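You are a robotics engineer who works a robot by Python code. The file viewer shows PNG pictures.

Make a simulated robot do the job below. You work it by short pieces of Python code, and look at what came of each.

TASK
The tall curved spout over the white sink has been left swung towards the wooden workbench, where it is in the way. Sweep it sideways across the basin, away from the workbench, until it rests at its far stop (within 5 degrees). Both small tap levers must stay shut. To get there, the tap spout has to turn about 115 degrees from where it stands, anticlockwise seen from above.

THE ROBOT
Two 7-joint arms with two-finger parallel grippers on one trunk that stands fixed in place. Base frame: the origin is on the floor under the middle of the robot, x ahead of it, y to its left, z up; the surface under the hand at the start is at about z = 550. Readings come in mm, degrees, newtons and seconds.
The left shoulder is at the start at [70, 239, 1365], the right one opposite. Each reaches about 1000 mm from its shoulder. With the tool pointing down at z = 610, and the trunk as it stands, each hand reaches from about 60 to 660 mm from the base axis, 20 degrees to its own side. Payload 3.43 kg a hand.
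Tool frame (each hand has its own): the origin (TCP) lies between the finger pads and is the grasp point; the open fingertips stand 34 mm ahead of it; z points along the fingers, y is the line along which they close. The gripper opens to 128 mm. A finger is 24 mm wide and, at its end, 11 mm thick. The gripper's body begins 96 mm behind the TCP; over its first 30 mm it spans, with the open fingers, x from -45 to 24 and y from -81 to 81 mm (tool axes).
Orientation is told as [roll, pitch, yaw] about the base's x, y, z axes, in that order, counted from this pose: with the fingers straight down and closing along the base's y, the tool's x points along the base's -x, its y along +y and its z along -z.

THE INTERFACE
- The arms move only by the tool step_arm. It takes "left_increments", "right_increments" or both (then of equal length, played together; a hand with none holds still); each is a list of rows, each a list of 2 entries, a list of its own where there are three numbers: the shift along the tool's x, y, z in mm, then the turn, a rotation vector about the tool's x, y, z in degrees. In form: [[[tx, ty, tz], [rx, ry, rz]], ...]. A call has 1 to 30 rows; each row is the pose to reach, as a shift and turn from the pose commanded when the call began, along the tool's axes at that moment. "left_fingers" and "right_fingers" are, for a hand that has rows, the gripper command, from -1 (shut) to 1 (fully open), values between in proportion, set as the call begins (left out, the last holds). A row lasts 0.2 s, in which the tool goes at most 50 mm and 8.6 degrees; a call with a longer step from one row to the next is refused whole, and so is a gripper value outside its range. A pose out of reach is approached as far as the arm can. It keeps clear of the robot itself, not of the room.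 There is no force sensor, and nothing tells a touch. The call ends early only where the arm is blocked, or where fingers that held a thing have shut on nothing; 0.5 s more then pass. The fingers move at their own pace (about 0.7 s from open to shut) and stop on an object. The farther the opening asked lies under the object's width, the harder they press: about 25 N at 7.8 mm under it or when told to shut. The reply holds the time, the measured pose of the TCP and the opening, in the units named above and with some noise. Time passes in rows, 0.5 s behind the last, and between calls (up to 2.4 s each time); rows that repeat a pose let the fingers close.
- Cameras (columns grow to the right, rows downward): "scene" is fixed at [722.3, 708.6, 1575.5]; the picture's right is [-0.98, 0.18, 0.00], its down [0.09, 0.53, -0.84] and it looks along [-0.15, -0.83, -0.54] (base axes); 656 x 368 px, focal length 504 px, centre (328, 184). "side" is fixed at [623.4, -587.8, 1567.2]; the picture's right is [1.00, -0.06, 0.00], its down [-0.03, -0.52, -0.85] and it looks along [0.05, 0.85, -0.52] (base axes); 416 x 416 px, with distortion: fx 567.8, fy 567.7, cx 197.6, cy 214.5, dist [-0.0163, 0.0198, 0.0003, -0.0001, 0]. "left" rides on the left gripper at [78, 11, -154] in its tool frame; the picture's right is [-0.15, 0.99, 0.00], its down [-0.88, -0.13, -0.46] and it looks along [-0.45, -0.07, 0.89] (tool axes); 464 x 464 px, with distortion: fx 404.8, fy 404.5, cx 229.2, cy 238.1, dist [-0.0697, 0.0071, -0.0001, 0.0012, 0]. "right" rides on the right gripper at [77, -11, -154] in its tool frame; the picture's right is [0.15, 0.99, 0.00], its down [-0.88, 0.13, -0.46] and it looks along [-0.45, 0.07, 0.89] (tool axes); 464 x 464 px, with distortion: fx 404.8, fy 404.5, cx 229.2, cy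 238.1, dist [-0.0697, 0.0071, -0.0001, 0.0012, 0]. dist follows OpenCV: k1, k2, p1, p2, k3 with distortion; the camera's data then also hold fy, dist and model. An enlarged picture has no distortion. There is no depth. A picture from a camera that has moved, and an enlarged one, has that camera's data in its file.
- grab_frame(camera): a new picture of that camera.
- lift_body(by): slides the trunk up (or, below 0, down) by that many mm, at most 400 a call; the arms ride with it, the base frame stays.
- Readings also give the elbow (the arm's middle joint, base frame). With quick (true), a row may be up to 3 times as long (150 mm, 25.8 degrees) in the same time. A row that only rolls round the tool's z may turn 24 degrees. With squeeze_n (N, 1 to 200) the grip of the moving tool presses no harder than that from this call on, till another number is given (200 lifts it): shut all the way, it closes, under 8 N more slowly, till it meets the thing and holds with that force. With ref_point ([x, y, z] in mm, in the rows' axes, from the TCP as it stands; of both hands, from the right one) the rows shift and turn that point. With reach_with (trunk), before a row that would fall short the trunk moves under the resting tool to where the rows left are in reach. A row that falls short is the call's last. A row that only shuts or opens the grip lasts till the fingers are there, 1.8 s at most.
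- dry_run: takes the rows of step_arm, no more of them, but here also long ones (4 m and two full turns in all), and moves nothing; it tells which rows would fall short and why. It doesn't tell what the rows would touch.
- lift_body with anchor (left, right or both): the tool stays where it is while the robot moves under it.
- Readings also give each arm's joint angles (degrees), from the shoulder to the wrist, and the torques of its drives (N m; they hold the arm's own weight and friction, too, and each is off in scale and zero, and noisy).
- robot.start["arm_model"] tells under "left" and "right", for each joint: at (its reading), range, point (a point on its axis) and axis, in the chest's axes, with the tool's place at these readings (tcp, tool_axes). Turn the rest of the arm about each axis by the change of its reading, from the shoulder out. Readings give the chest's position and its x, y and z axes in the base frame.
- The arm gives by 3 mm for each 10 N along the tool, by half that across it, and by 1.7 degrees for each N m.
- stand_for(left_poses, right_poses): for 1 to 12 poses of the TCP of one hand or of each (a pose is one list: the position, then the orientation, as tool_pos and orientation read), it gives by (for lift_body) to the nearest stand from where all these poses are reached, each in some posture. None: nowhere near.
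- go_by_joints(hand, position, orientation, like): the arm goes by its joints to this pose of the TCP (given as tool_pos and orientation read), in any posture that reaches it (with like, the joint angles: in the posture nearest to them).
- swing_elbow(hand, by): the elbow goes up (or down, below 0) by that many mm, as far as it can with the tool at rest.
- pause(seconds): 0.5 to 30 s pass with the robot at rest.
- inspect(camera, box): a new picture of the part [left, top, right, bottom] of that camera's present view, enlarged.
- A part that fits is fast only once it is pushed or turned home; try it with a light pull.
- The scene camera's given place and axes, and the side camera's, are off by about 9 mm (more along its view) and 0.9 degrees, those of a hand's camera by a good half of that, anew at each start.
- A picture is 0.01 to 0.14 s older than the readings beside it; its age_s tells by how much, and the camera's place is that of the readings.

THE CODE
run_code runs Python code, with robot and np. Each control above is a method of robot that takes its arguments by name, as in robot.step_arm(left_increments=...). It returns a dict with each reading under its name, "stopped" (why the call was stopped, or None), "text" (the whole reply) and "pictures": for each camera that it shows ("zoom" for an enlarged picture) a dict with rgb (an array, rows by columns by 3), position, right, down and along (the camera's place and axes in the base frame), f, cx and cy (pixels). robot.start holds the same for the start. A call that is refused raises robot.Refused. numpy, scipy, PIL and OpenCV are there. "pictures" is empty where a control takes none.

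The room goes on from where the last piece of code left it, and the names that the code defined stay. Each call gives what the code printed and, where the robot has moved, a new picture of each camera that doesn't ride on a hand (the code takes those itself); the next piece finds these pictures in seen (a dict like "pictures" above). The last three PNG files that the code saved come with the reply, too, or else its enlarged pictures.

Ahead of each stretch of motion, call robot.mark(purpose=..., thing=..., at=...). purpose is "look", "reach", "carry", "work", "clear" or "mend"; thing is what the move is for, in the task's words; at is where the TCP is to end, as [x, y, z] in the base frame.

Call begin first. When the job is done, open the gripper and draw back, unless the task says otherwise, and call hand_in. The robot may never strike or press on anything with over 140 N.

Request:
begin()

```text
The code runs in /workdir/runs/start0.
time: 0.0
left_tool_pos: [452.4, 262.6, 1310.8]
left_orientation: [-0.1, 0.1, 0.0]
left_opening: 128.3
left_joint angles: [110.7, 54.1, -83.1, 124.9, 113.8, -101.8, 74.0]
left_joint torques: [17.79, -4.78, 7.36, -2.76, 0.49, -0.1, 0.02]
left_elbow: [327.8, 564.0, 1465.1]
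right_tool_pos: [502.9, -136.5, 1317.3]
right_orientation: [0.1, 0.0, -0.1]
right_opening: 127.9
right_joint angles: [106.0, 34.5, -79.3, 113.4, -69.8, 102.3, -97.7]
right_joint torques: [20.29, 0.0, 8.97, -3.83, 0.14, 0.14, 0.12]
right_elbow: [424.0, -458.3, 1474.4]
trunk travel left (down, up): [-845.0, 95.0]
chest position: [5.8, 0.8, 1365.0]
chest axes: [[1.0, 0.0, -0.0038], [0.0, 1.0, -0.0005], [0.0038, 0.0005, 1.0]]
at 0 s; pictures: scene, side
```

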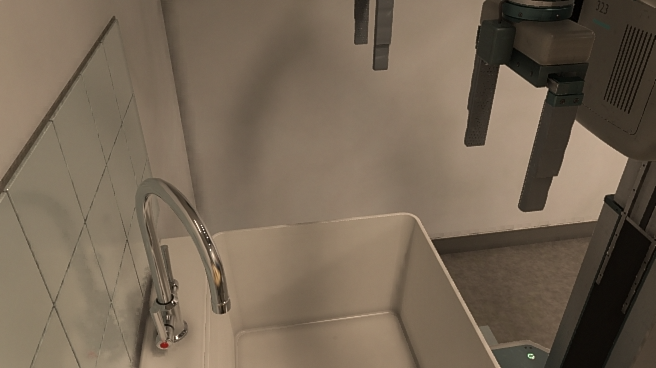

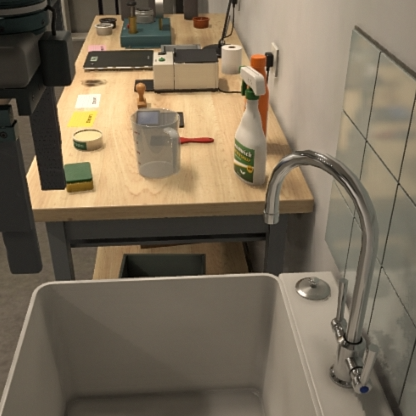

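```python
from PIL import Image
import cv2
P={}
for c in ['scene','side','left','right']:
    r=robot.grab_frame(camera=c)
    P[c]=r['pictures'][c]
    print(c,{k:v for k,v in P[c].items() if k!='rgb'})
Image.fromarray(np.hstack([P['left']['rgb'],P['right']['rgb']])).save('hands.png')
Z1=robot.inspect(camera='scene',box=[90,160,290,368])['pictures']['zoom']
Z2=robot.inspect(camera='side',box=[200,140,416,416])['pictures']['zoom']
for z in (Z1,Z2): print(z['rgb'].shape,{k:v for k,v in z.items() if k!='rgb'})
Image.fromarray(Z1['rgb']).save('z1.png');Image.fromarray(Z2['rgb']).save('z2.png')
print(robot.start['arm_model'])
```

```text
scene {'position': array([ 722.3,  708.6, 1575.5]), 'right': array([-0.9845,  0.1752,  0.    ]), 'down': array([ 0.0947,  0.5323, -0.8412]), 'along': array([-0.1474, -0.8282, -0.5407]), 'f': 503.8, 'cx': 328.0, 'cy': 184.0, 'age_s': 0.04}
side {'position': array([ 623.4, -587.8, 1567.2]), 'right': array([ 0.9982, -0.0602,  0.    ]), 'down': array([-0.0314, -0.5203, -0.8534]), 'along': array([ 0.0514,  0.8519, -0.5212]), 'f': 567.8, 'cx': 197.6, 'cy': 214.5, 'fy': 567.7, 'dist': array([-0.0163,  0.0198,  0.0003, -0.0001,  0.    ]), 'model': 'radial', 'age_s': 0.042}
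left {'position': array([ 373.2,  273.5, 1464.8]), 'right': array([ 0.1465,  0.9892, -0.0013]), 'down': array([ 0.8813, -0.13  ,  0.4543]), 'along': array([ 0.4493, -0.0677, -0.8908]), 'f': 404.8, 'cx': 229.2, 'cy': 238.1, 'fy': 404.5, 'dist': array([-0.0697,  0.0071, -0.0001,  0.0012,  0.    ]), 'model': 'radial', 'age_s': 0.021}
right {'position': array([ 426.1, -146.6, 1472.1]), 'right': array([-1.471e-01,  9.891e-01,  4.000e-04]), 'down': array([0.8812, 0.1308, 0.4543]), 'along': array([ 0.4493,  0.0673, -0.8909]), 'f': 404.8, 'cx': 229.2, 'cy': 238.1, 'fy': 404.5, 'dist': array([-0.0697,  0.0071, -0.0001,  0.0012,  0.    ]), 'model': 'radial', 'age_s': 0.043}
(368, 656, 3) {'position': array([ 722.3,  708.6, 1575.5]), 'right': array([-0.9845,  0.1752,  0.    ]), 'down': array([ 0.0947,  0.5323, -0.8412]), 'along': array([-0.1474, -0.8282, -0.5407]), 'f': 891.3, 'cx': 572.2, 'cy': 42.5, 'age_s': 0.04}
(416, 416, 3) {'position': array([ 623.4, -587.8, 1567.2]), 'right': array([ 0.9982, -0.0602,  0.    ]), 'down': array([-0.0314, -0.5203, -0.8534]), 'along': array([ 0.0514,  0.8519, -0.5212]), 'f': 853.5, 'cx': 83.5, 'cy': 112.1, 'age_s': 0.042}
{'left': {'at': [110.67, 54.06, -83.08, 124.87, 113.78, -101.85, 74.05], 'range': [[-66.0, 170.0], [-23.0, 147.0], [-147.0, 147.0], [2.0, 144.0], [-164.0, 164.0], [-115.0, 115.0], [-172.0, 172.0]], 'point': [[64.8, 162.5, 0.7], [64.8, 238.7, 0.7], [135.2, 342.7, 27.7], [322.8, 566.4, 103.6], [379.5, 475.9, 139.0], [440.7, 260.5, 186.5], [441.0, 260.5, 131.5]], 'axis': [[0.0, -1.0, -0.0005], [-0.3566, -0.0005, 0.9342], [-0.5484, -0.8095, -0.2098], [0.4452, -0.0702, -0.8927], [-0.2673, 0.941, -0.2073], [-0.9616, -0.2745, -0.0062], [-0.0065, 0.0003, 1.0]], 'slides': [False, False, False, False, False, False, False], 'tcp': [442.2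, 260.4, -49.5], 'tool_axes': [[-1.0, 0.0003, -0.0065], [0.0003, 1.0, -0.0003], [0.0065, -0.0003, -1.0]]}, 'right': {'at': [106.02, 34.54, -79.31, 113.45, -69.78, 102.34, -97.65], 'range': [[-66.0, 170.0], [-23.0, 147.0], [-147.0, 147.0], [2.0, 144.0], [-164.0, 164.0], [-115.0, 115.0], [-172.0, 172.0]], 'point': [[64.8, -164.0, 0.5], [64.8, -240.2, 0.5], [166.4, -313.1, 30.0], [419.3, -456.7, 110.0], [463.1, -358.9, 144.4], [492.5, -137.4, 193.6], [492.9, -137.3, 138.6]], 'axis': [[0.0, -1.0, -0.0005], [0.2797, 0.0005, -0.9601], [0.7908, -0.5671, 0.2301], [-0.3758, -0.1533, 0.9139], [0.1285, 0.9681, 0.2152], [-0.9911, 0.1331, -0.007], [0.0071, 0.0005, -1.0]], 'slides': [False, False, False, False, False, False, False], 'tcp': [494.2, -137.2, -42.4], 'tool_axes': [[-1.0, -0.0001, -0.0071], [-0.0001, 1.0, 0.0005], [0.0071, 0.0005, -1.0]]}}
at 0 s; pictures: hands.png, z1.png, z2.png
```

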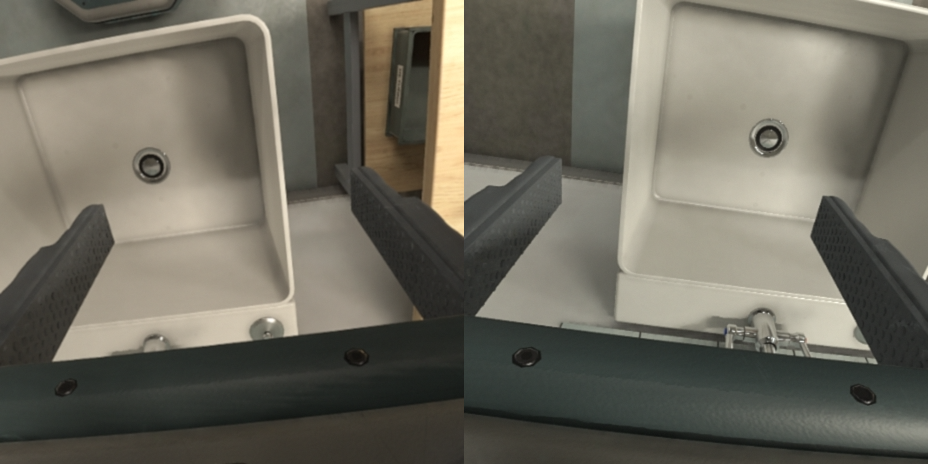

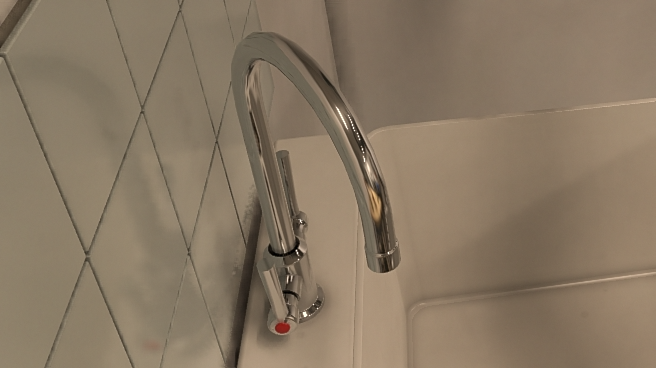

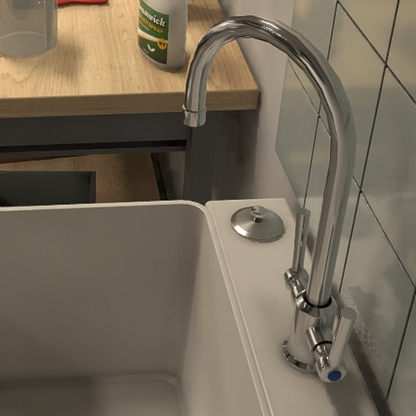

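```python
ZZ={}
def zoom(name,cam,box):
    z=robot.inspect(camera=cam,box=box)['pictures']['zoom'];ZZ[name]=z
    print(name,z['rgb'].shape,z['f'],z['cx'],z['cy']);return z
a=zoom('sc_low','scene',[120,265,280,355]); b=zoom('sc_top','scene',[110,170,270,260])
Image.fromarray(np.vstack([b['rgb'],a['rgb']])).resize((1312,1472),Image.LANCZOS).save('z1.png')
c=zoom('si_top','side',[255,135,385,265]); d=zoom('si_low','side',[290,275,416,401])
Image.fromarray(np.hstack([c['rgb'],d['rgb']])).resize((1664,832),Image.LANCZOS).save('z2.png')
e=zoom('r_low','right',[240,270,360,390])
Image.fromarray(e['rgb']).resize((928,928),Image.LANCZOS).save('z3.png')
```

```text
sc_low (368, 656, 3) 2059.8 851.4 -331.2
sc_top (368, 656, 3) 2059.8 892.3 57.2
si_top (416, 416, 3) 1811.7 -183.3 254.3
si_low (416, 416, 3) 1866.5 -304.0 -199.0
r_low (464, 464, 3) 1531.5 -39.9 -121.1
at 0 s; pictures: z1.png, z2.png, z3.png
```

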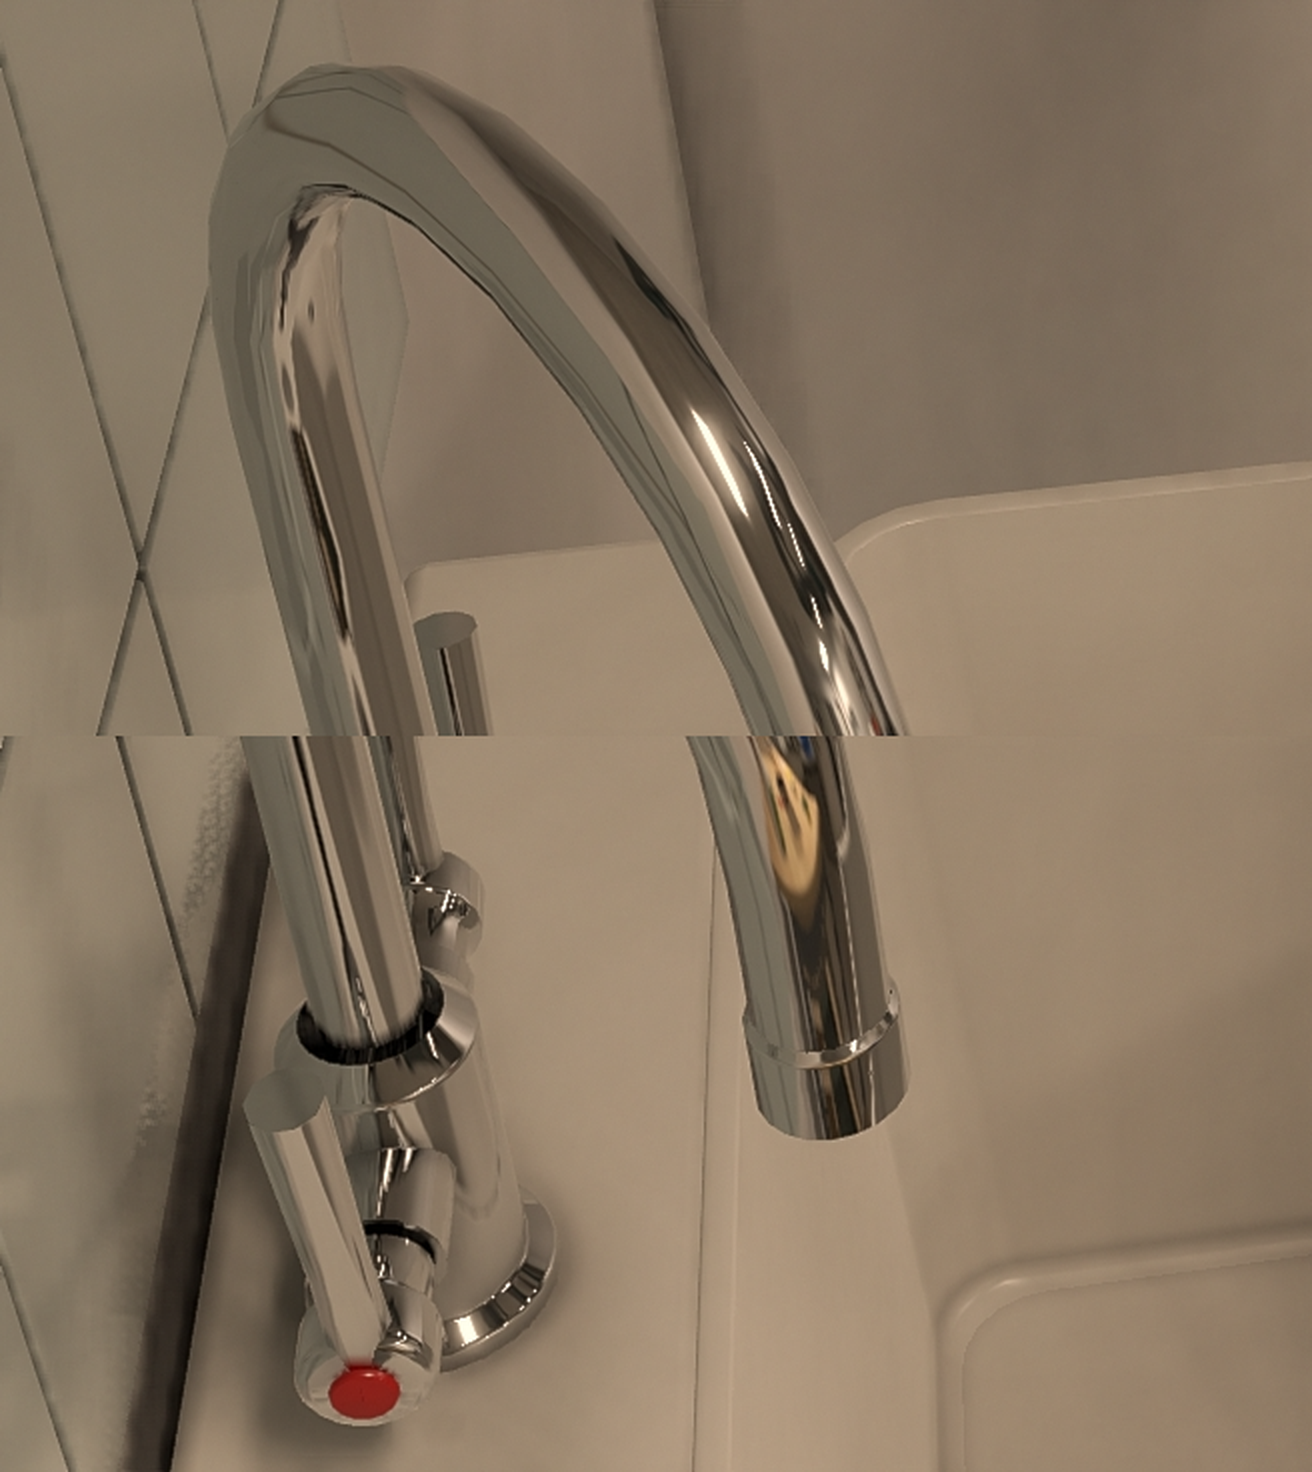

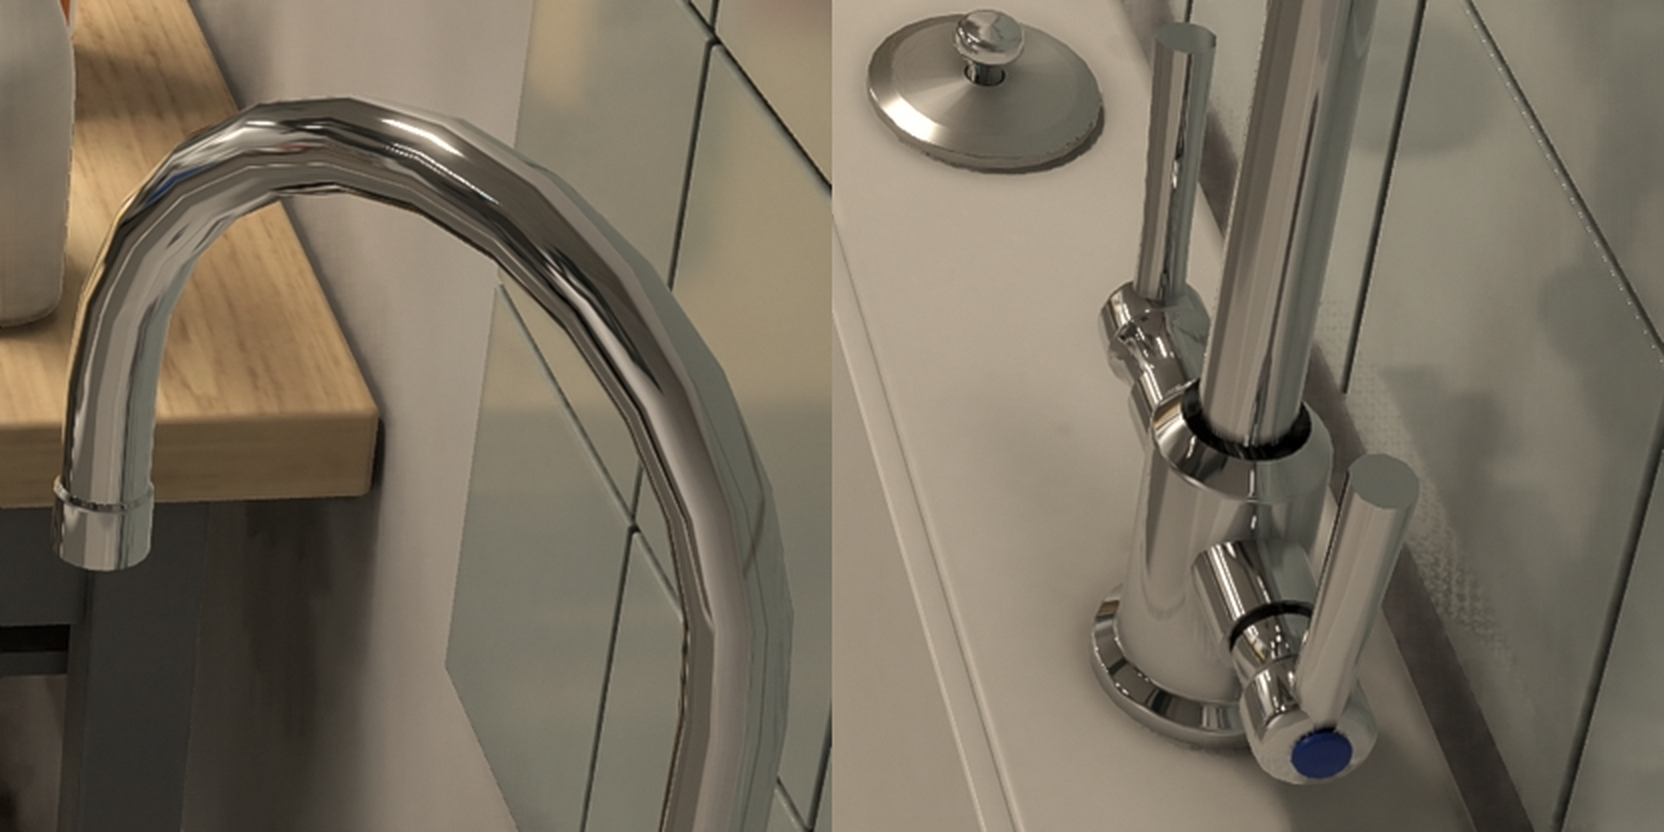

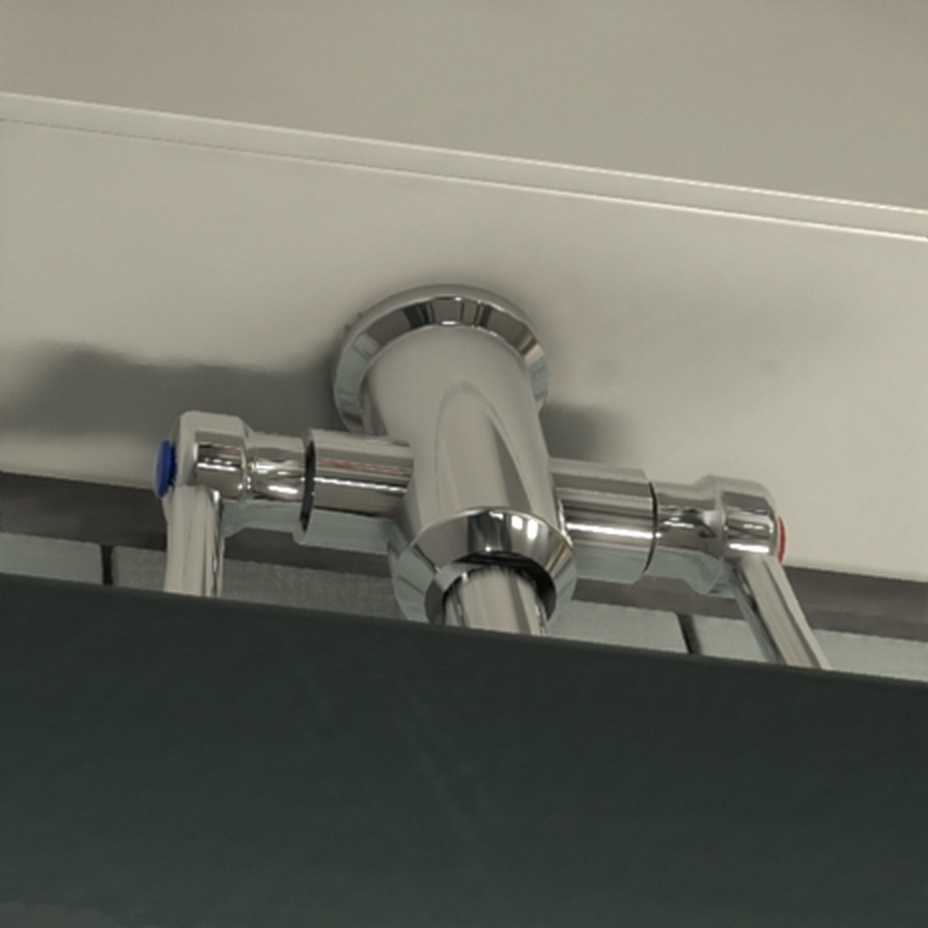

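```python
def ray(z,u,v):
    if 'dist' in z and z.get('dist') is not None:
        K=np.array([[z['f'],0,z['cx']],[0,z.get('fy',z['f']),z['cy']],[0,0,1]])
        x,y=cv2.undistortPoints(np.array([[[u,v]]],float),K,np.array(z['dist'],float))[0,0]
    else: x,y=(u-z['cx'])/z['f'],(v-z['cy'])/z['f']
    d=z['right']*x+z['down']*y+z['along'];return np.array(z['position'],float),d/np.linalg.norm(d)
def tri(rs):
    A=sum(np.eye(3)-np.outer(d,d) for o,d in rs);b=sum((np.eye(3)-np.outer(d,d))@o for o,d in rs)
    p=np.linalg.solve(A,b);return p.round(1),[round(float(np.linalg.norm(np.cross(p-o,d))),1) for o,d in rs]
def proj(z,p):
    q=np.array(p,float)-z['position'];x,y,w=q@z['right'],q@z['down'],q@z['along']
    if z.get('dist') is not None:
        K=np.array([[z['f'],0,z['cx']],[0,z.get('fy',z['f']),z['cy']],[0,0,1]])
        return cv2.projectPoints(np.array([[x,y,w]]),np.zeros(3),np.zeros(3),K,np.array(z['dist'],float))[0].ravel()
    return np.array([z['cx']+z['f']*x/w,z['cy']+z['f']*y/w])
obs={'collar':[('sc_low',185,139.5),('si_low',207.5,208.5),('r_low',246,301)],
'tipring':[('sc_low',411.5,139),('si_top',51.5,245)],
'redtop':[('sc_low',142.5,182),('si_low',177,19)],
'bluetop':[('sc_top',223,315),('si_low',276,240.5)],
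'redcap':[('sc_low',182,328),('r_low',391,270)],
'bluecap':[('si_low',245,377),('r_low',81,234)],
'flange':[('sc_low',228,268),('si_low',182,326),('r_low',220,192)],
}
for k,o in obs.items():
    print(k,tri([ray(ZZ[n],u,v) for n,u,v in o]))
    if len(o)==3:
        for i,j in((0,1),(0,2),(1,2)): print('   ',tri([ray(ZZ[o[m][0]],*o[m][1:]) for m in (i,j)]))
```

```text
collar (array([894. ,  50.4, 941.4]), [5.3, 10.2, 6.6])
    (array([896. ,  47. , 943.2]), [7.3, 7.3])
    (array([887. ,  52. , 943.6]), [1.6, 1.6])
    (array([907.9,  62.8, 924.1]), [5.0, 5.0])
tipring (array([ 786.1,  205.5, 1082. ]), [6.9, 6.9])
redtop (array([895.6, 122.3, 996.7]), [7.2, 7.2])
bluetop (array([895. , -28.6, 996.9]), [7.3, 7.3])
redcap (array([885.6, 126.4, 913.5]), [2.7, 2.7])
bluecap (array([906.5, -13.8, 892.5]), [5.7, 5.7])
flange (array([891.4,  50.3, 863.5]), [7.6, 11.2, 4.8])
    (array([892.9,  47.5, 864.3]), [9.2, 9.2])
    (array([883.8,  52.3, 866.6]), [0.8, 0.8])
    (array([906.1,  61.9, 845.3]), [4.6, 4.6])
at 0 s; pictures: none, as the robot has not moved
```

```python
a=zoom('sc_lf','scene',[430,125,590,215]); b=zoom('sc_rf','scene',[300,0,460,90])
Image.fromarray(np.vstack([a['rgb'],b['rgb']])).resize((1312,1472),Image.LANCZOS).save('z1.png')
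c=zoom('si_f','side',[0,160,125,285]); d=zoom('l_low','left',[130,220,310,400])
Image.fromarray(np.hstack([c['rgb'],d['rgb']])).resize((1664,832),Image.LANCZOS).save('z2.png')
e=zoom('l_dr','left',[70,135,190,255]); f=zoom('r_dr','right',[270,110,410,250])
Image.fromarray(np.hstack([e['rgb'],f['rgb']])).resize((1856,928),Image.LANCZOS).save('z3.png') 
```

```text
sc_lf (368, 656, 3) 2059.8 -416.2 241.2
sc_rf (368, 656, 3) 2059.8 115.4 752.4
si_f (416, 416, 3) 1885.4 657.1 181.3
l_low (464, 464, 3) 1027.4 256.2 46.0
Traceback (most recent call last):
  File "code4", line 5, in <module>
    Image.fromarray(np.hstack([c['rgb'],d['rgb']])).resize((1664,832),Image.LANCZOS).save('z2.png')
                    ~~~~~~~~~^^^^^^^^^^^^^^^^^^^^^
ValueError: all the input array dimensions except for the concatenation axis must match exactly, but along dimension 0, the array at index 0 has size 416 and the array at index 1 has size 464
at 0 s; pictures: z1.png
```

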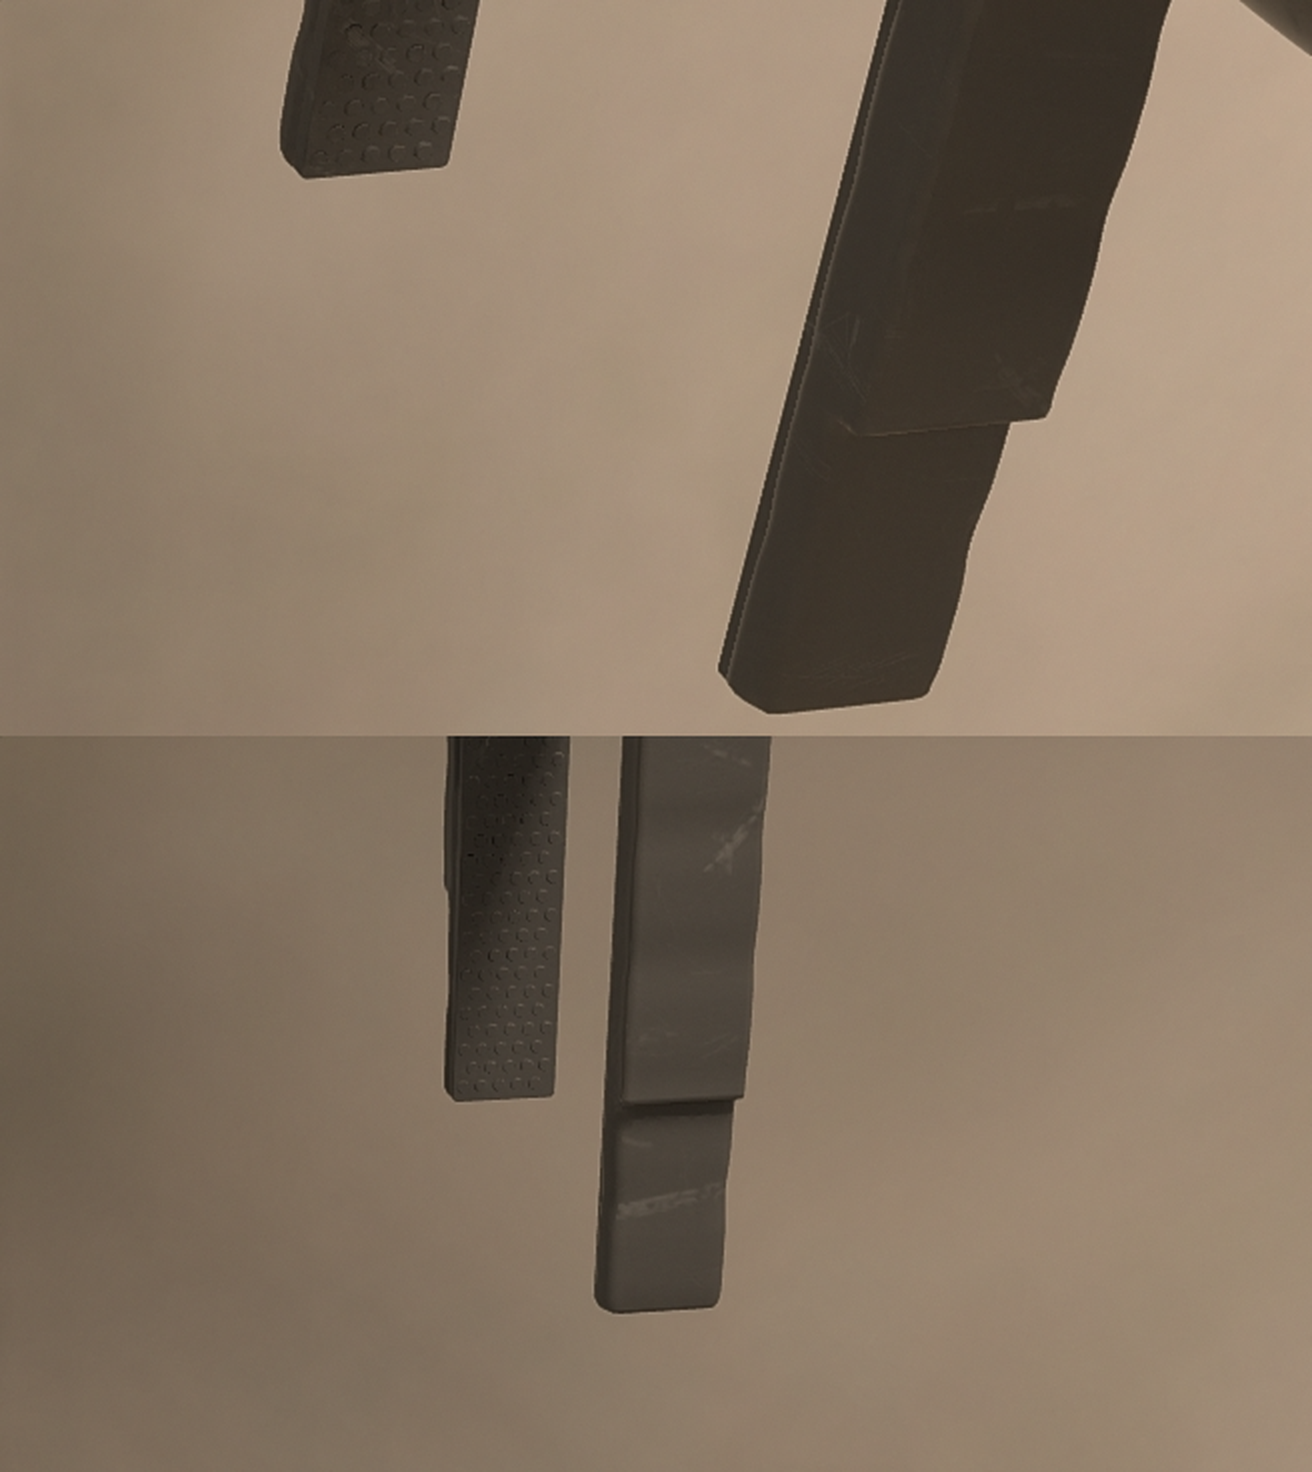

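```python
def mont(names,fn,s=2):
    ims=[Image.fromarray(ZZ[n]['rgb'] if isinstance(n,str) else n) for n in names]
    W=sum(i.width for i in ims)*s;H=max(i.height for i in ims)*s
    o=Image.new('RGB',(W,H));x=0
    for i in ims: o.paste(i.resize((i.width*s,i.height*s),Image.LANCZOS),(x,0));x+=i.width*s
    o.save(fn)
mont(['si_f','l_low'],'z1.png')
e=zoom('l_dr','left',[70,135,190,255]); f=zoom('r_dr','right',[270,110,410,250])
mont(['l_dr','r_dr'],'z2.png')
e=zoom('l_f2','left',[310,135,430,255]); f=zoom('r_f2','right',[30,120,150,240])
mont(['l_f2','r_f2'],'z3.png')
print({k:v for k,v in robot.start.items() if k not in('pictures','arm_model','text')})
```

```text
l_dr (464, 464, 3) 1530.5 612.2 397.8
r_dr (464, 464, 3) 1308.8 -132.0 423.8
l_f2 (464, 464, 3) 1516.5 -303.5 397.0
r_f2 (464, 464, 3) 1504.8 759.4 453.5
{'stopped': None, 'time': 0.0, 'left_tool_pos': [452.4, 262.6, 1310.8], 'left_orientation': [-0.1, 0.1, 0.0], 'left_opening': 128.3, 'left_joint angles': [110.7, 54.1, -83.1, 124.9, 113.8, -101.8, 74.0], 'left_joint torques': [17.79, -4.78, 7.36, -2.76, 0.49, -0.1, 0.02], 'left_elbow': [327.8, 564.0, 1465.1], 'right_tool_pos': [502.9, -136.5, 1317.3], 'right_orientation': [0.1, 0.0, -0.1], 'right_opening': 127.9, 'right_joint angles': [106.0, 34.5, -79.3, 113.4, -69.8, 102.3, -97.7], 'right_joint torques': [20.29, 0.0, 8.97, -3.83, 0.14, 0.14, 0.12], 'right_elbow': [424.0, -458.3, 1474.4], 'trunk travel left (down, up)': [-845.0, 95.0], 'chest position': [5.8, 0.8, 1365.0], 'chest axes': [[1.0, 0.0, -0.0038], [0.0, 1.0, -0.0005], [0.0038, 0.0005, 1.0]]}
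at 0 s; pictures: z1.png, z2.png, z3.png
```

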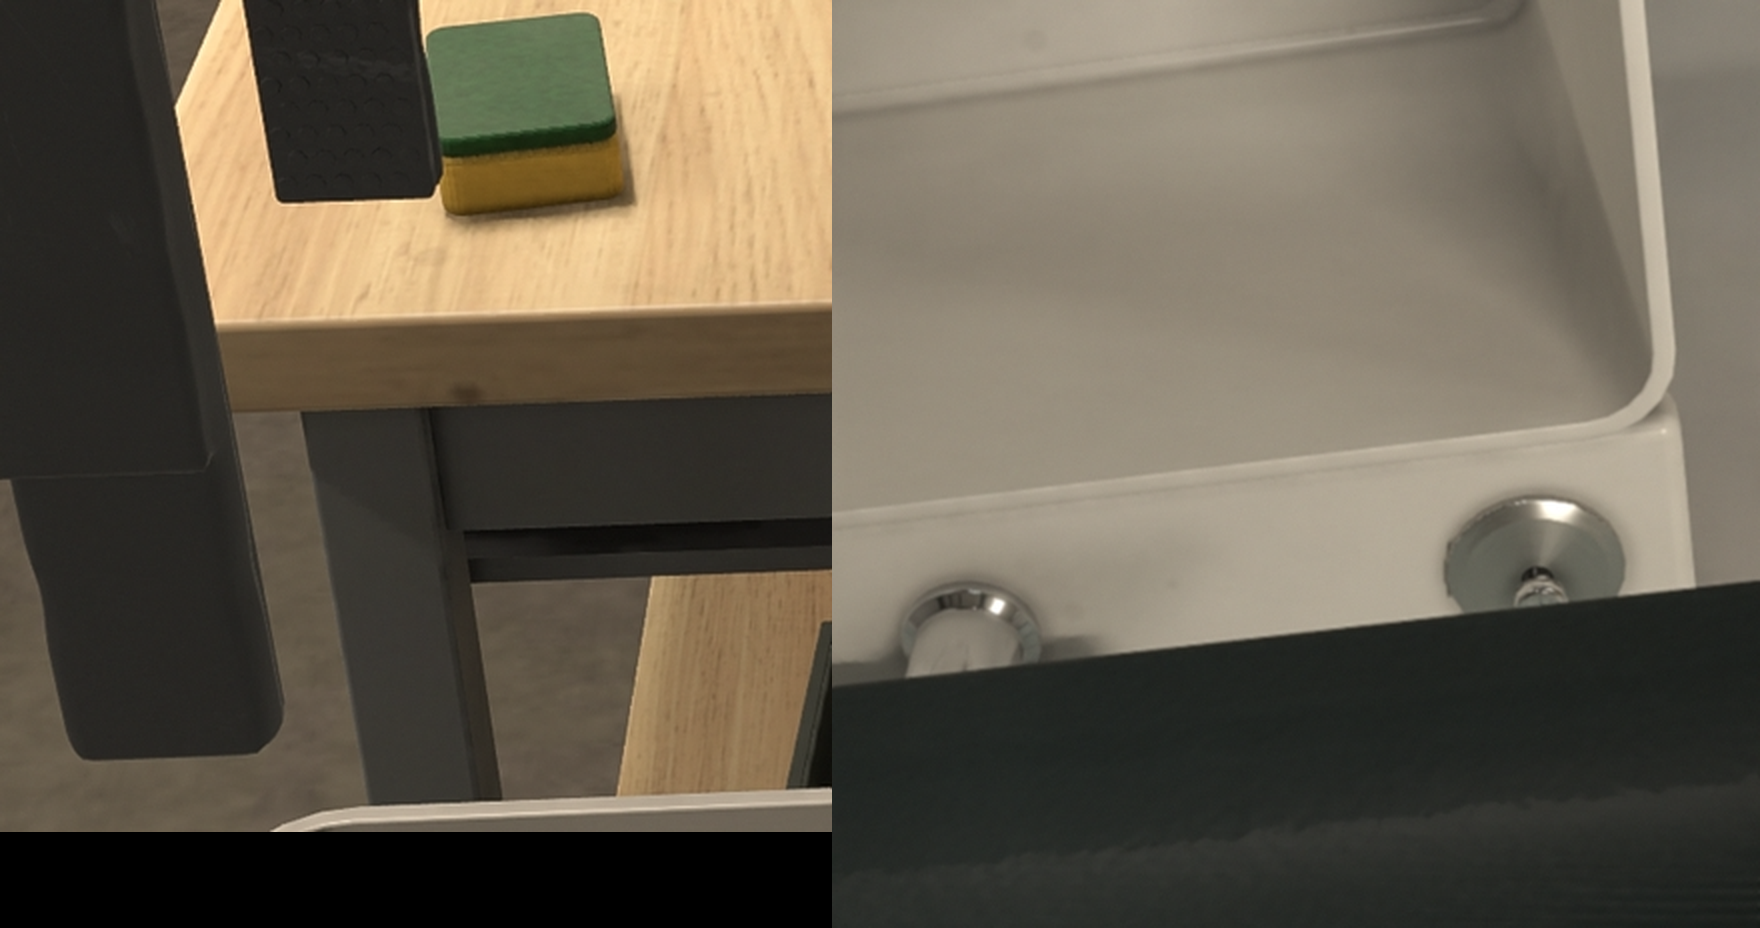

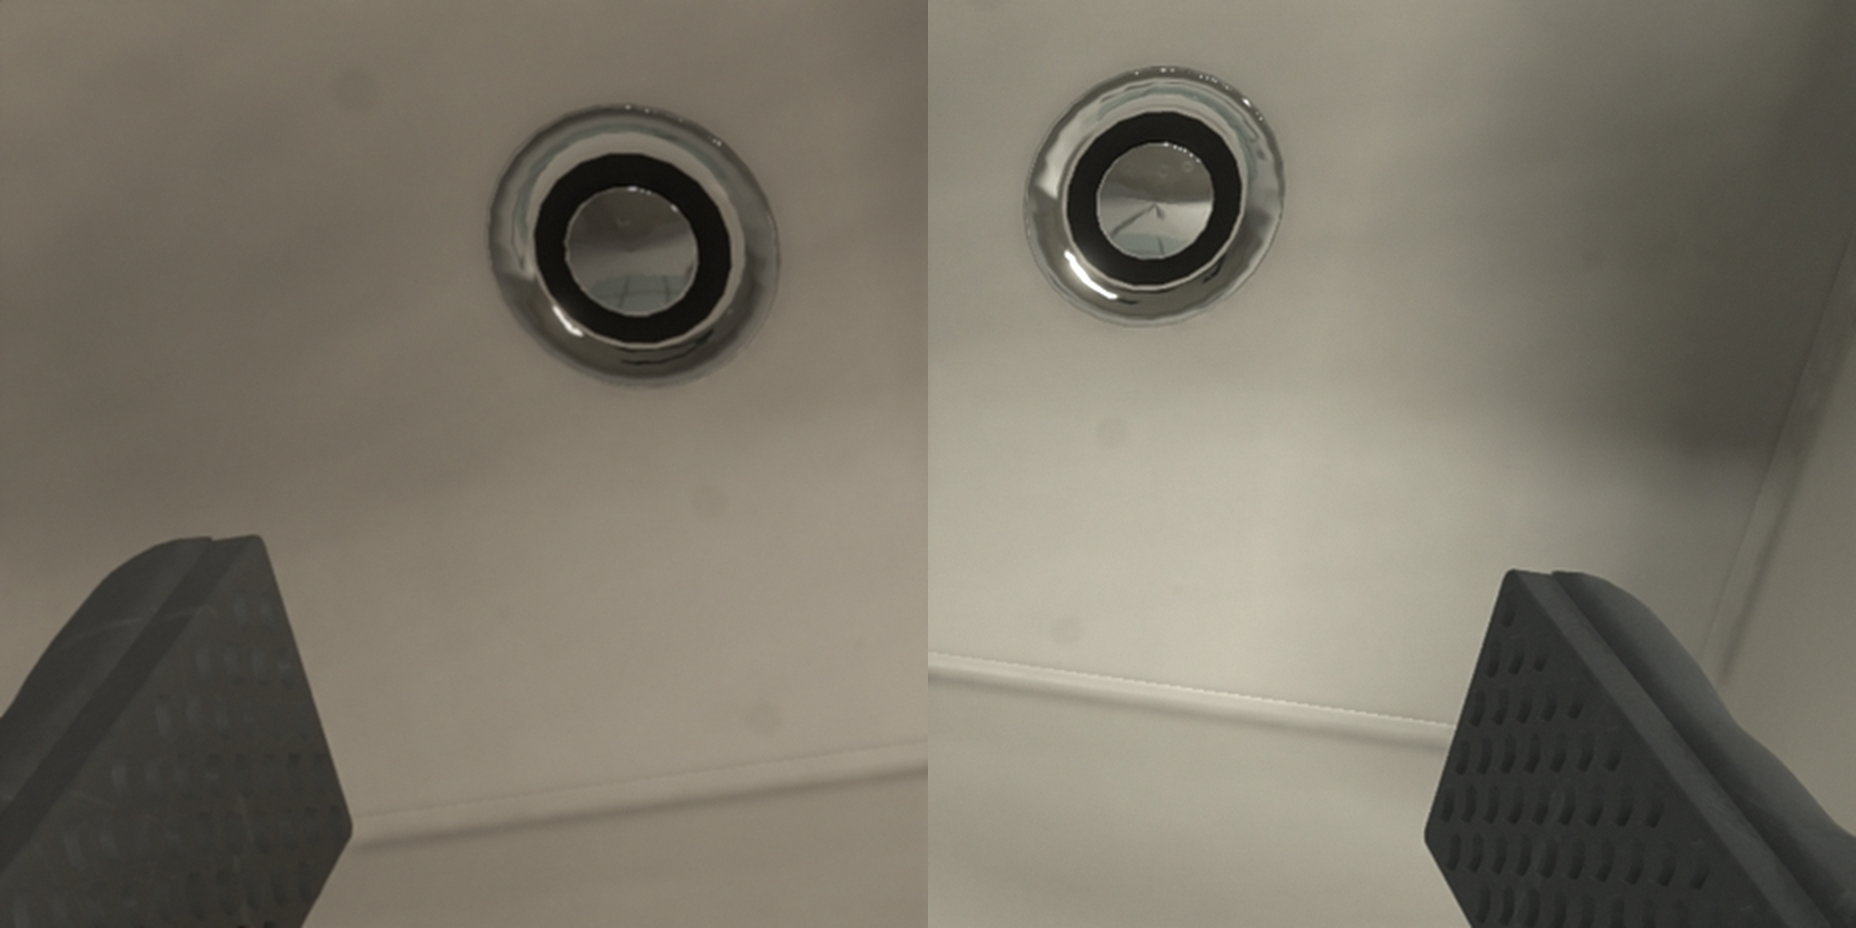

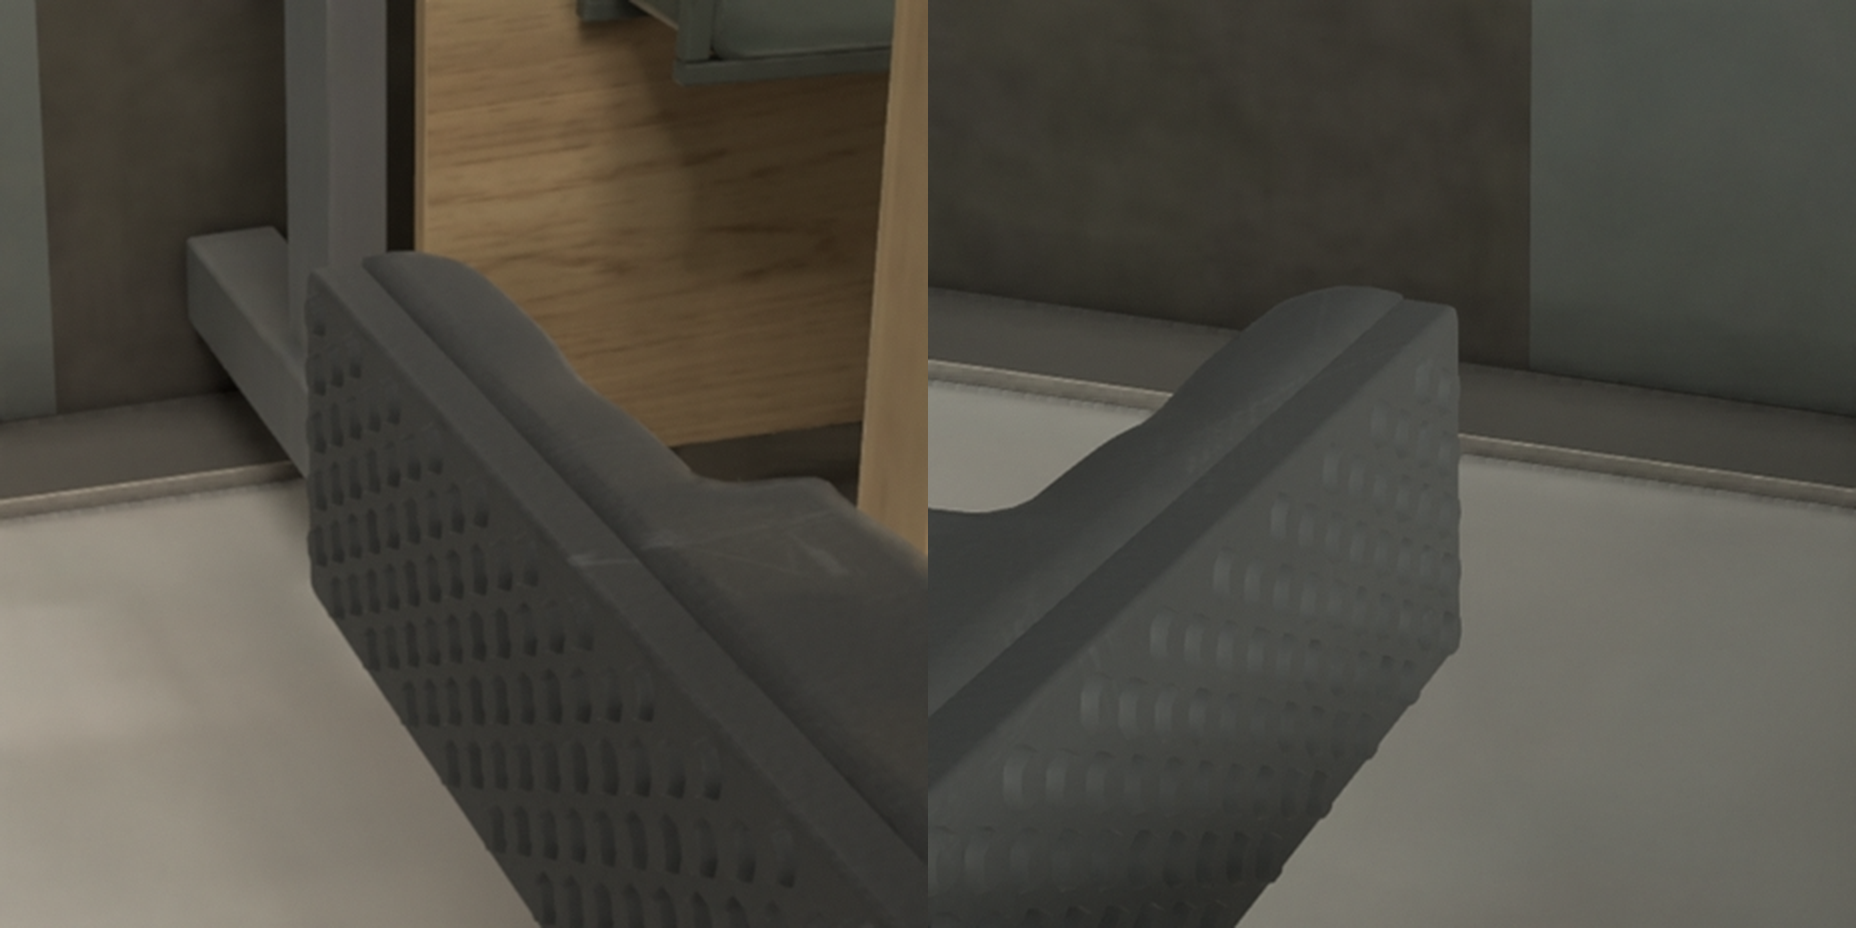

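```python
from scipy.spatial.transform import Rotation as Rot, Slerp
from scipy.optimize import least_squares
R0=np.diag([-1.,1,-1])
def Rof(o): return Rot.from_euler('xyz',o,degrees=True).as_matrix()@R0
S=robot.start
for n in ZZ: ZZ[n]['cam']={'sc':'scene','si':'side','l_':'left','r_':'right'}[n[:2]]
def tp(r,h,p): return np.array(r[h+'_tool_pos'])+Rof(r[h+'_orientation'])@np.array(p,float)
known=[('sc_lf',302/2,179/2,tp(S,'left',[-12,-64,34])),('sc_lf',448/2,167/2,tp(S,'left',[12,-64,34])),
('sc_lf',717/2,670/2,tp(S,'left',[-12,64,34])),
('sc_rf',455/2,(1102-736)/2,tp(S,'right',[-12,-64,34])),('sc_rf',554/2,(1096-736)/2,tp(S,'right',[12,-64,34])),
('sc_rf',594/2,(1301-736)/2,tp(S,'right',[-12,64,34])),
('si_f',277/2,203/2,tp(S,'right',[12,64,34])),('si_f',435/2,198/2,tp(S,'right',[-12,64,34])),('si_f',286/2,716/2,tp(S,'right',[-12,-64,34])),
('l_dr',261/2,533/2,tp(S,'left',[12,-64,34])),('l_dr',355/2,832/2,tp(S,'left',[-12,-64,34])),
('l_f2',309/2,270/2,tp(S,'left',[12,64,34])),('l_f2',311/2,588/2,tp(S,'left',[-12,64,34])),
('r_dr',(1507-928)/2,568/2,tp(S,'right',[12,64,34])),('r_dr',(1422-928)/2,838/2,tp(S,'right',[-12,64,34])),
('r_f2',(1457-928)/2,306/2,tp(S,'right',[12,-64,34])),('r_f2',(1459-928)/2,648/2,tp(S,'right',[-12,-64,34]))]
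obs['flange'].append(('l_low',(971-832)/2,640/2))
obs['drain']=[('l_dr',632/2,250/2),('r_dr',(1155-928)/2,200/2)]
obs['plug']=[('l_low',(1537-832)/2,577/2),('si_low',(985-832)/2,75/2)]
cams=['scene','side','left','right']
def corr(z,c):
    M=np.array([z['right'],z['down'],z['along']]).T
    M2=M@Rot.from_rotvec(np.radians(c[3:])).as_matrix()
    y=dict(z);y['position']=z['position']+M@c[:3];y['right'],y['down'],y['along']=M2.T;return y
def bundle():
    global CC,PT
    names=list(obs)
    x0=np.concatenate([np.zeros(24)]+[tri([ray(ZZ[n],u,v) for n,u,v in obs[k]])[0] for k in names])
    def res(x):
        C={c:x[6*i:6*i+6] for i,c in enumerate(cams)};r=[]
        for c in cams:
            s=1 if c in('scene','side') else .55
            r+=list(C[c]/(s*np.array([5,5,9,.55,.55,.55])))
        Zc={n:corr(z,C[z['cam']]) for n,z in ZZ.items()}
        for n,u,v,p in known:
            z=Zc[n];d=np.linalg.norm(p-z['position']);r+=list((proj(z,p)-[u,v])*d/z['f']/0.7)
        pts={k:x[24+3*i:27+3*i] for i,k in enumerate(names)}
        for k in names:
            for n,u,v in obs[k]:
                z=Zc[n];d=np.linalg.norm(pts[k]-z['position']);r+=list((proj(z,pts[k])-[u,v])*d/z['f']/(1.5 if k=='flange' else 0.8))
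        r+=list((pts['collar']-pts['flange'])[:2]/1.)
        r+=[(pts['redtop']-pts['bluetop'])[2]/.7,(pts['redcap']-pts['bluecap'])[2]/.7]
        return np.array(r)
    s=least_squares(res,x0);cov=np.linalg.inv(s.jac.T@s.jac);sd=np.sqrt(np.diag(cov))
    CC={c:s.x[6*i:6*i+6] for i,c in enumerate(cams)};PT={k:s.x[24+3*i:27+3*i] for i,k in enumerate(names)}
    print('cost',s.cost,len(s.fun),np.abs(s.fun).max())
    for c in cams: print(c,CC[c].round(2))
    for i,k in enumerate(names): print(k,PT[k].round(1),sd[24+3*i:27+3*i].round(1))
    d=PT['tipring']-PT['collar'];print('R',np.hypot(*d[:2]),'ang',np.degrees(np.arctan2(d[1],d[0])))
bundle()
# arch centre line in the spout plane
piv=PT['collar'];d=PT['tipring']-piv;e=np.array([d[0],d[1],0]);e/=np.linalg.norm(e);nn=np.cross([0,0,1],e)
z=corr(ZZ['si_top'],CC['side'])
for u,v in [(103,548),(103,490),(110,400),(125,300),(165,222),(230,165),(330,142),(440,165),(540,230),(630,340),(700,470),(735,620),(728,800)]:
    o,dd=ray(z,u/2,v/2);p=o+dd*((piv-o)@nn)/(dd@nn);print(round((p-piv)@e,1),round(p[2],1))
print('tube dia',44*np.linalg.norm(PT['tipring']-z['position'])/z['f'])
```

```text
cost 17.501396638770604 104 2.6508942242081646
scene [-3.58  0.11  5.17 -0.05 -0.11 -0.07]
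side [-4.59  1.38 13.86 -0.06 -0.24  0.04]
left [ 2.48  1.41 -6.7  -0.12 -0.16  0.09]
right [ 0.46  1.36  3.08 -0.36 -0.24  0.17]
collar [891.7  50.2 943.9] [2.  1.5 2.1]
tipring [ 782.8  205.2 1080.7] [1.6 1.5 1.6]
redtop [891.3 124.7 996.6] [2.  1.6 1.9]
bluetop [891.1 -24.3 996.7] [1.8 1.7 1.9]
redcap [890.8 124.4 913.9] [2.1 1.6 2.3]
bluecap [890.5 -23.6 913.7] [2.1 1.6 2.3]
flange [890.5  50.4 866.1] [2.1 1.6 2.6]
drain [620.4  52.1 560.2] [2.7 2.1 7.2]
plug [888.9 269.2 869.6] [2.5 1.8 3.1]
R 189.35245726914755 ang 125.09914664472495
188.1 1063.9
189.6 1080.6
189.6 1107.0
187.1 1136.4
176.1 1162.3
157.2 1184.7
128.2 1201.5
96.8 1207.7
68.3 1203.2
41.6 1187.7
19.4 1166.0
4.7 1135.7
-1.7 1092.1
tube dia 22.60337644145776
at 0 s; pictures: none, as the robot has not moved
```

```python
PIV=np.array([891.2,50.3]);RAD=189.7;ZG=1105
def noz(a,r=RAD,z=ZG): return np.array([PIV[0]+r*np.cos(np.radians(a)),PIV[1]+r*np.sin(np.radians(a)),z])
def Rh(psi,down): return Rof([0,-(90-down),psi])
def rows(p0,Rr0,poses): return [[(Rr0.T@(p-p0)).tolist(),np.degrees(Rot.from_matrix(Rr0.T@R).as_rotvec()).tolist()] for p,R in poses]
AM=S['arm_model'];CH=np.array(S['chest position']);CA=np.array(S['chest axes']).T
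def fk(h,q):
    m=AM[h];T=np.eye(4);pts=[];axs=[]
    for i in range(7):
        p=np.array(m['point'][i]);a=np.array(m['axis'][i]);a=a/np.linalg.norm(a)
        pts.append(CH+CA@(T[:3,:3]@p+T[:3,3]));axs.append(CA@T[:3,:3]@a)
        R=Rot.from_rotvec(a*np.radians(q[i]-m['at'][i])).as_matrix();D=np.eye(4);D[:3,:3]=R;D[:3,3]=p-R@p;T=T@D
    return CH+CA@(T[:3,:3]@m['tcp']+T[:3,3]),CA@T[:3,:3]@np.array(m['tool_axes']).T,np.array(pts),np.array(axs)
print(fk('left',AM['left']['at'])[0],fk('left',AM['left']['at'])[2].round())
def ik(h,q,p,R):
    q=np.array(q,float)
    for _ in range(60):
        t,Rt,pts,axs=fk(h,q);J=np.vstack([np.cross(axs,t-pts).T/300,axs.T])
        e=np.concatenate([(p-t)/300,Rot.from_matrix(R@Rt.T).as_rotvec()])
        q+=np.degrees(J.T@np.linalg.solve(J@J.T+1e-4*np.eye(6),e))*.6
    return q,np.linalg.norm(e)
for down,ps0,ps1 in [(20,-40,20),(20,-50,10),(30,-40,20),(10,-40,20)]:
    p0=np.array(S['left_tool_pos']);Ra=Rof(S['left_orientation']);Rg=Rh(ps0,down);pre=noz(125)-Rg[:,2]*90
    sl=Slerp([0,1],Rot.from_matrix([Ra,Rg]))
    poses=[(p0+(pre-p0)*t,sl(t).as_matrix()) for t in np.linspace(0,1,9)[1:]]+[(noz(125+115*t),Rh(ps0+(ps1-ps0)*t,down)) for t in np.linspace(0,1,9)]
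    print(down,ps0,ps1,robot.dry_run(left_increments=rows(p0,Ra,poses))['text'])
    q=AM['left']['at']
    for i,(p,R) in enumerate(poses):
        q,e=ik('left',q,p,R);pts=fk('left',q)[2]
        if i in(3,7,8,12,16):print('  ',q.round(),round(e,3),'elbow',pts[3].round(),'wrist',pts[5].round())
```

```text
[ 447.8119   261.17525 1313.68944] [[  71.  163. 1365.]
 [  71.  240. 1365.]
 [ 141.  344. 1392.]
 [ 329.  567. 1467.]
 [ 386.  477. 1502.]
 [ 447.  261. 1550.]
 [ 447.  261. 1495.]]
20 -40 20 every row is in reach
   [ 92.  64. -83. 127.  75. -67.  48.] 0.0 elbow [ 285.  611. 1376.] wrist [ 465.  328. 1416.]
   [ 72.  62. -90. 104.  55.  -8.  24.] 0.0 elbow [ 288.  604. 1297.] wrist [ 548.  403. 1217.]
   [ 71.  50. -89.  92.  54.  -8.  24.] 0.0 elbow [ 353.  548. 1268.] wrist [ 613.  348. 1186.]
   [ 37.  19. -51. 114.  -9. -72.  50.] 0.0 elbow [ 337.  353. 1048.] wrist [ 483.   81. 1186.]
   [ 51. -18. -52.  60. -37. -83.  72.] 0.0 elbow [ 391.   79. 1129.] wrist [ 588. -190. 1186.]
20 -50 10 every row is in reach
   [ 91.  66. -82. 124.  81. -64.  39.] 0.0 elbow [ 277.  616. 1372.] wrist [ 479.  348. 1415.]
   [ 60.  60. -69.  94. 121. -23. -50.] 0.0 elbow [ 286.  594. 1253.] wrist [ 586.  440. 1216.]
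   [ 62.  48. -73.  85. 118. -21. -49.] 0.0 elbow [ 347.  539. 1230.] wrist [ 640.  376. 1186.]
   [  99.   21. -134.  114.  176.   65.  -54.] 0.0 elbow [ 477.  372. 1408.] wrist [ 493.  118. 1186.]
   [  90.  -11. -122.   70.  208.   79.  -62.] 0.0 elbow [ 486.  131. 1346.] wrist [ 578. -152. 1186.]
30 -40 20 every row is in reach
   [ 94.  61. -83. 124.  80. -72.  46.] 0.0 elbow [ 303.  600. 1386.] wrist [ 484.  318. 1434.]
   [ 76.  60. -86. 104.  73. -24.  10.] 0.0 elbow [ 304.  596. 1310.] wrist [ 566.  387. 1268.]
   [ 74.  49. -87.  92.  70. -21.  10.] 0.0 elbow [ 364.  542. 1282.] wrist [ 626.  337. 1223.]
   [ 58.  26. -72. 113.   8. -80.  69.] 0.0 elbow [ 414.  399. 1162.] wrist [ 500.   78. 1223.]
   [ 65. -13. -71.  60.  -3. -91.  82.] 0.0 elbow [ 447.  114. 1200.] wrist [ 604. -184. 1223.]
10 -40 20 every row is in reach
   [ 89.  67. -84. 130.  69. -62.  51.] 0.0 elbow [ 268.  621. 1367.] wrist [ 449.  336. 1395.]
   [ 53.  61. -71. 102.  22.   0.  48.] 0.0 elbow [ 264.  599. 1232.] wrist [ 536.  412. 1162.]
   [ 59.  49. -76.  90.  22.  -0.  48.] 0.0 elbow [ 333.  545. 1215.] wrist [ 604.  355. 1146.]
   [ 29.  16. -46. 113. -22. -60.  49.] 0.0 elbow [ 293.  335. 1010.] wrist [ 473.   82. 1146.]
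   [ 44. -22. -45.  58. -57. -74.  73.] 0.0 elbow [ 358.   60. 1102.] wrist [ 578. -193. 1146.]
at 0 s; pictures: scene, side
```

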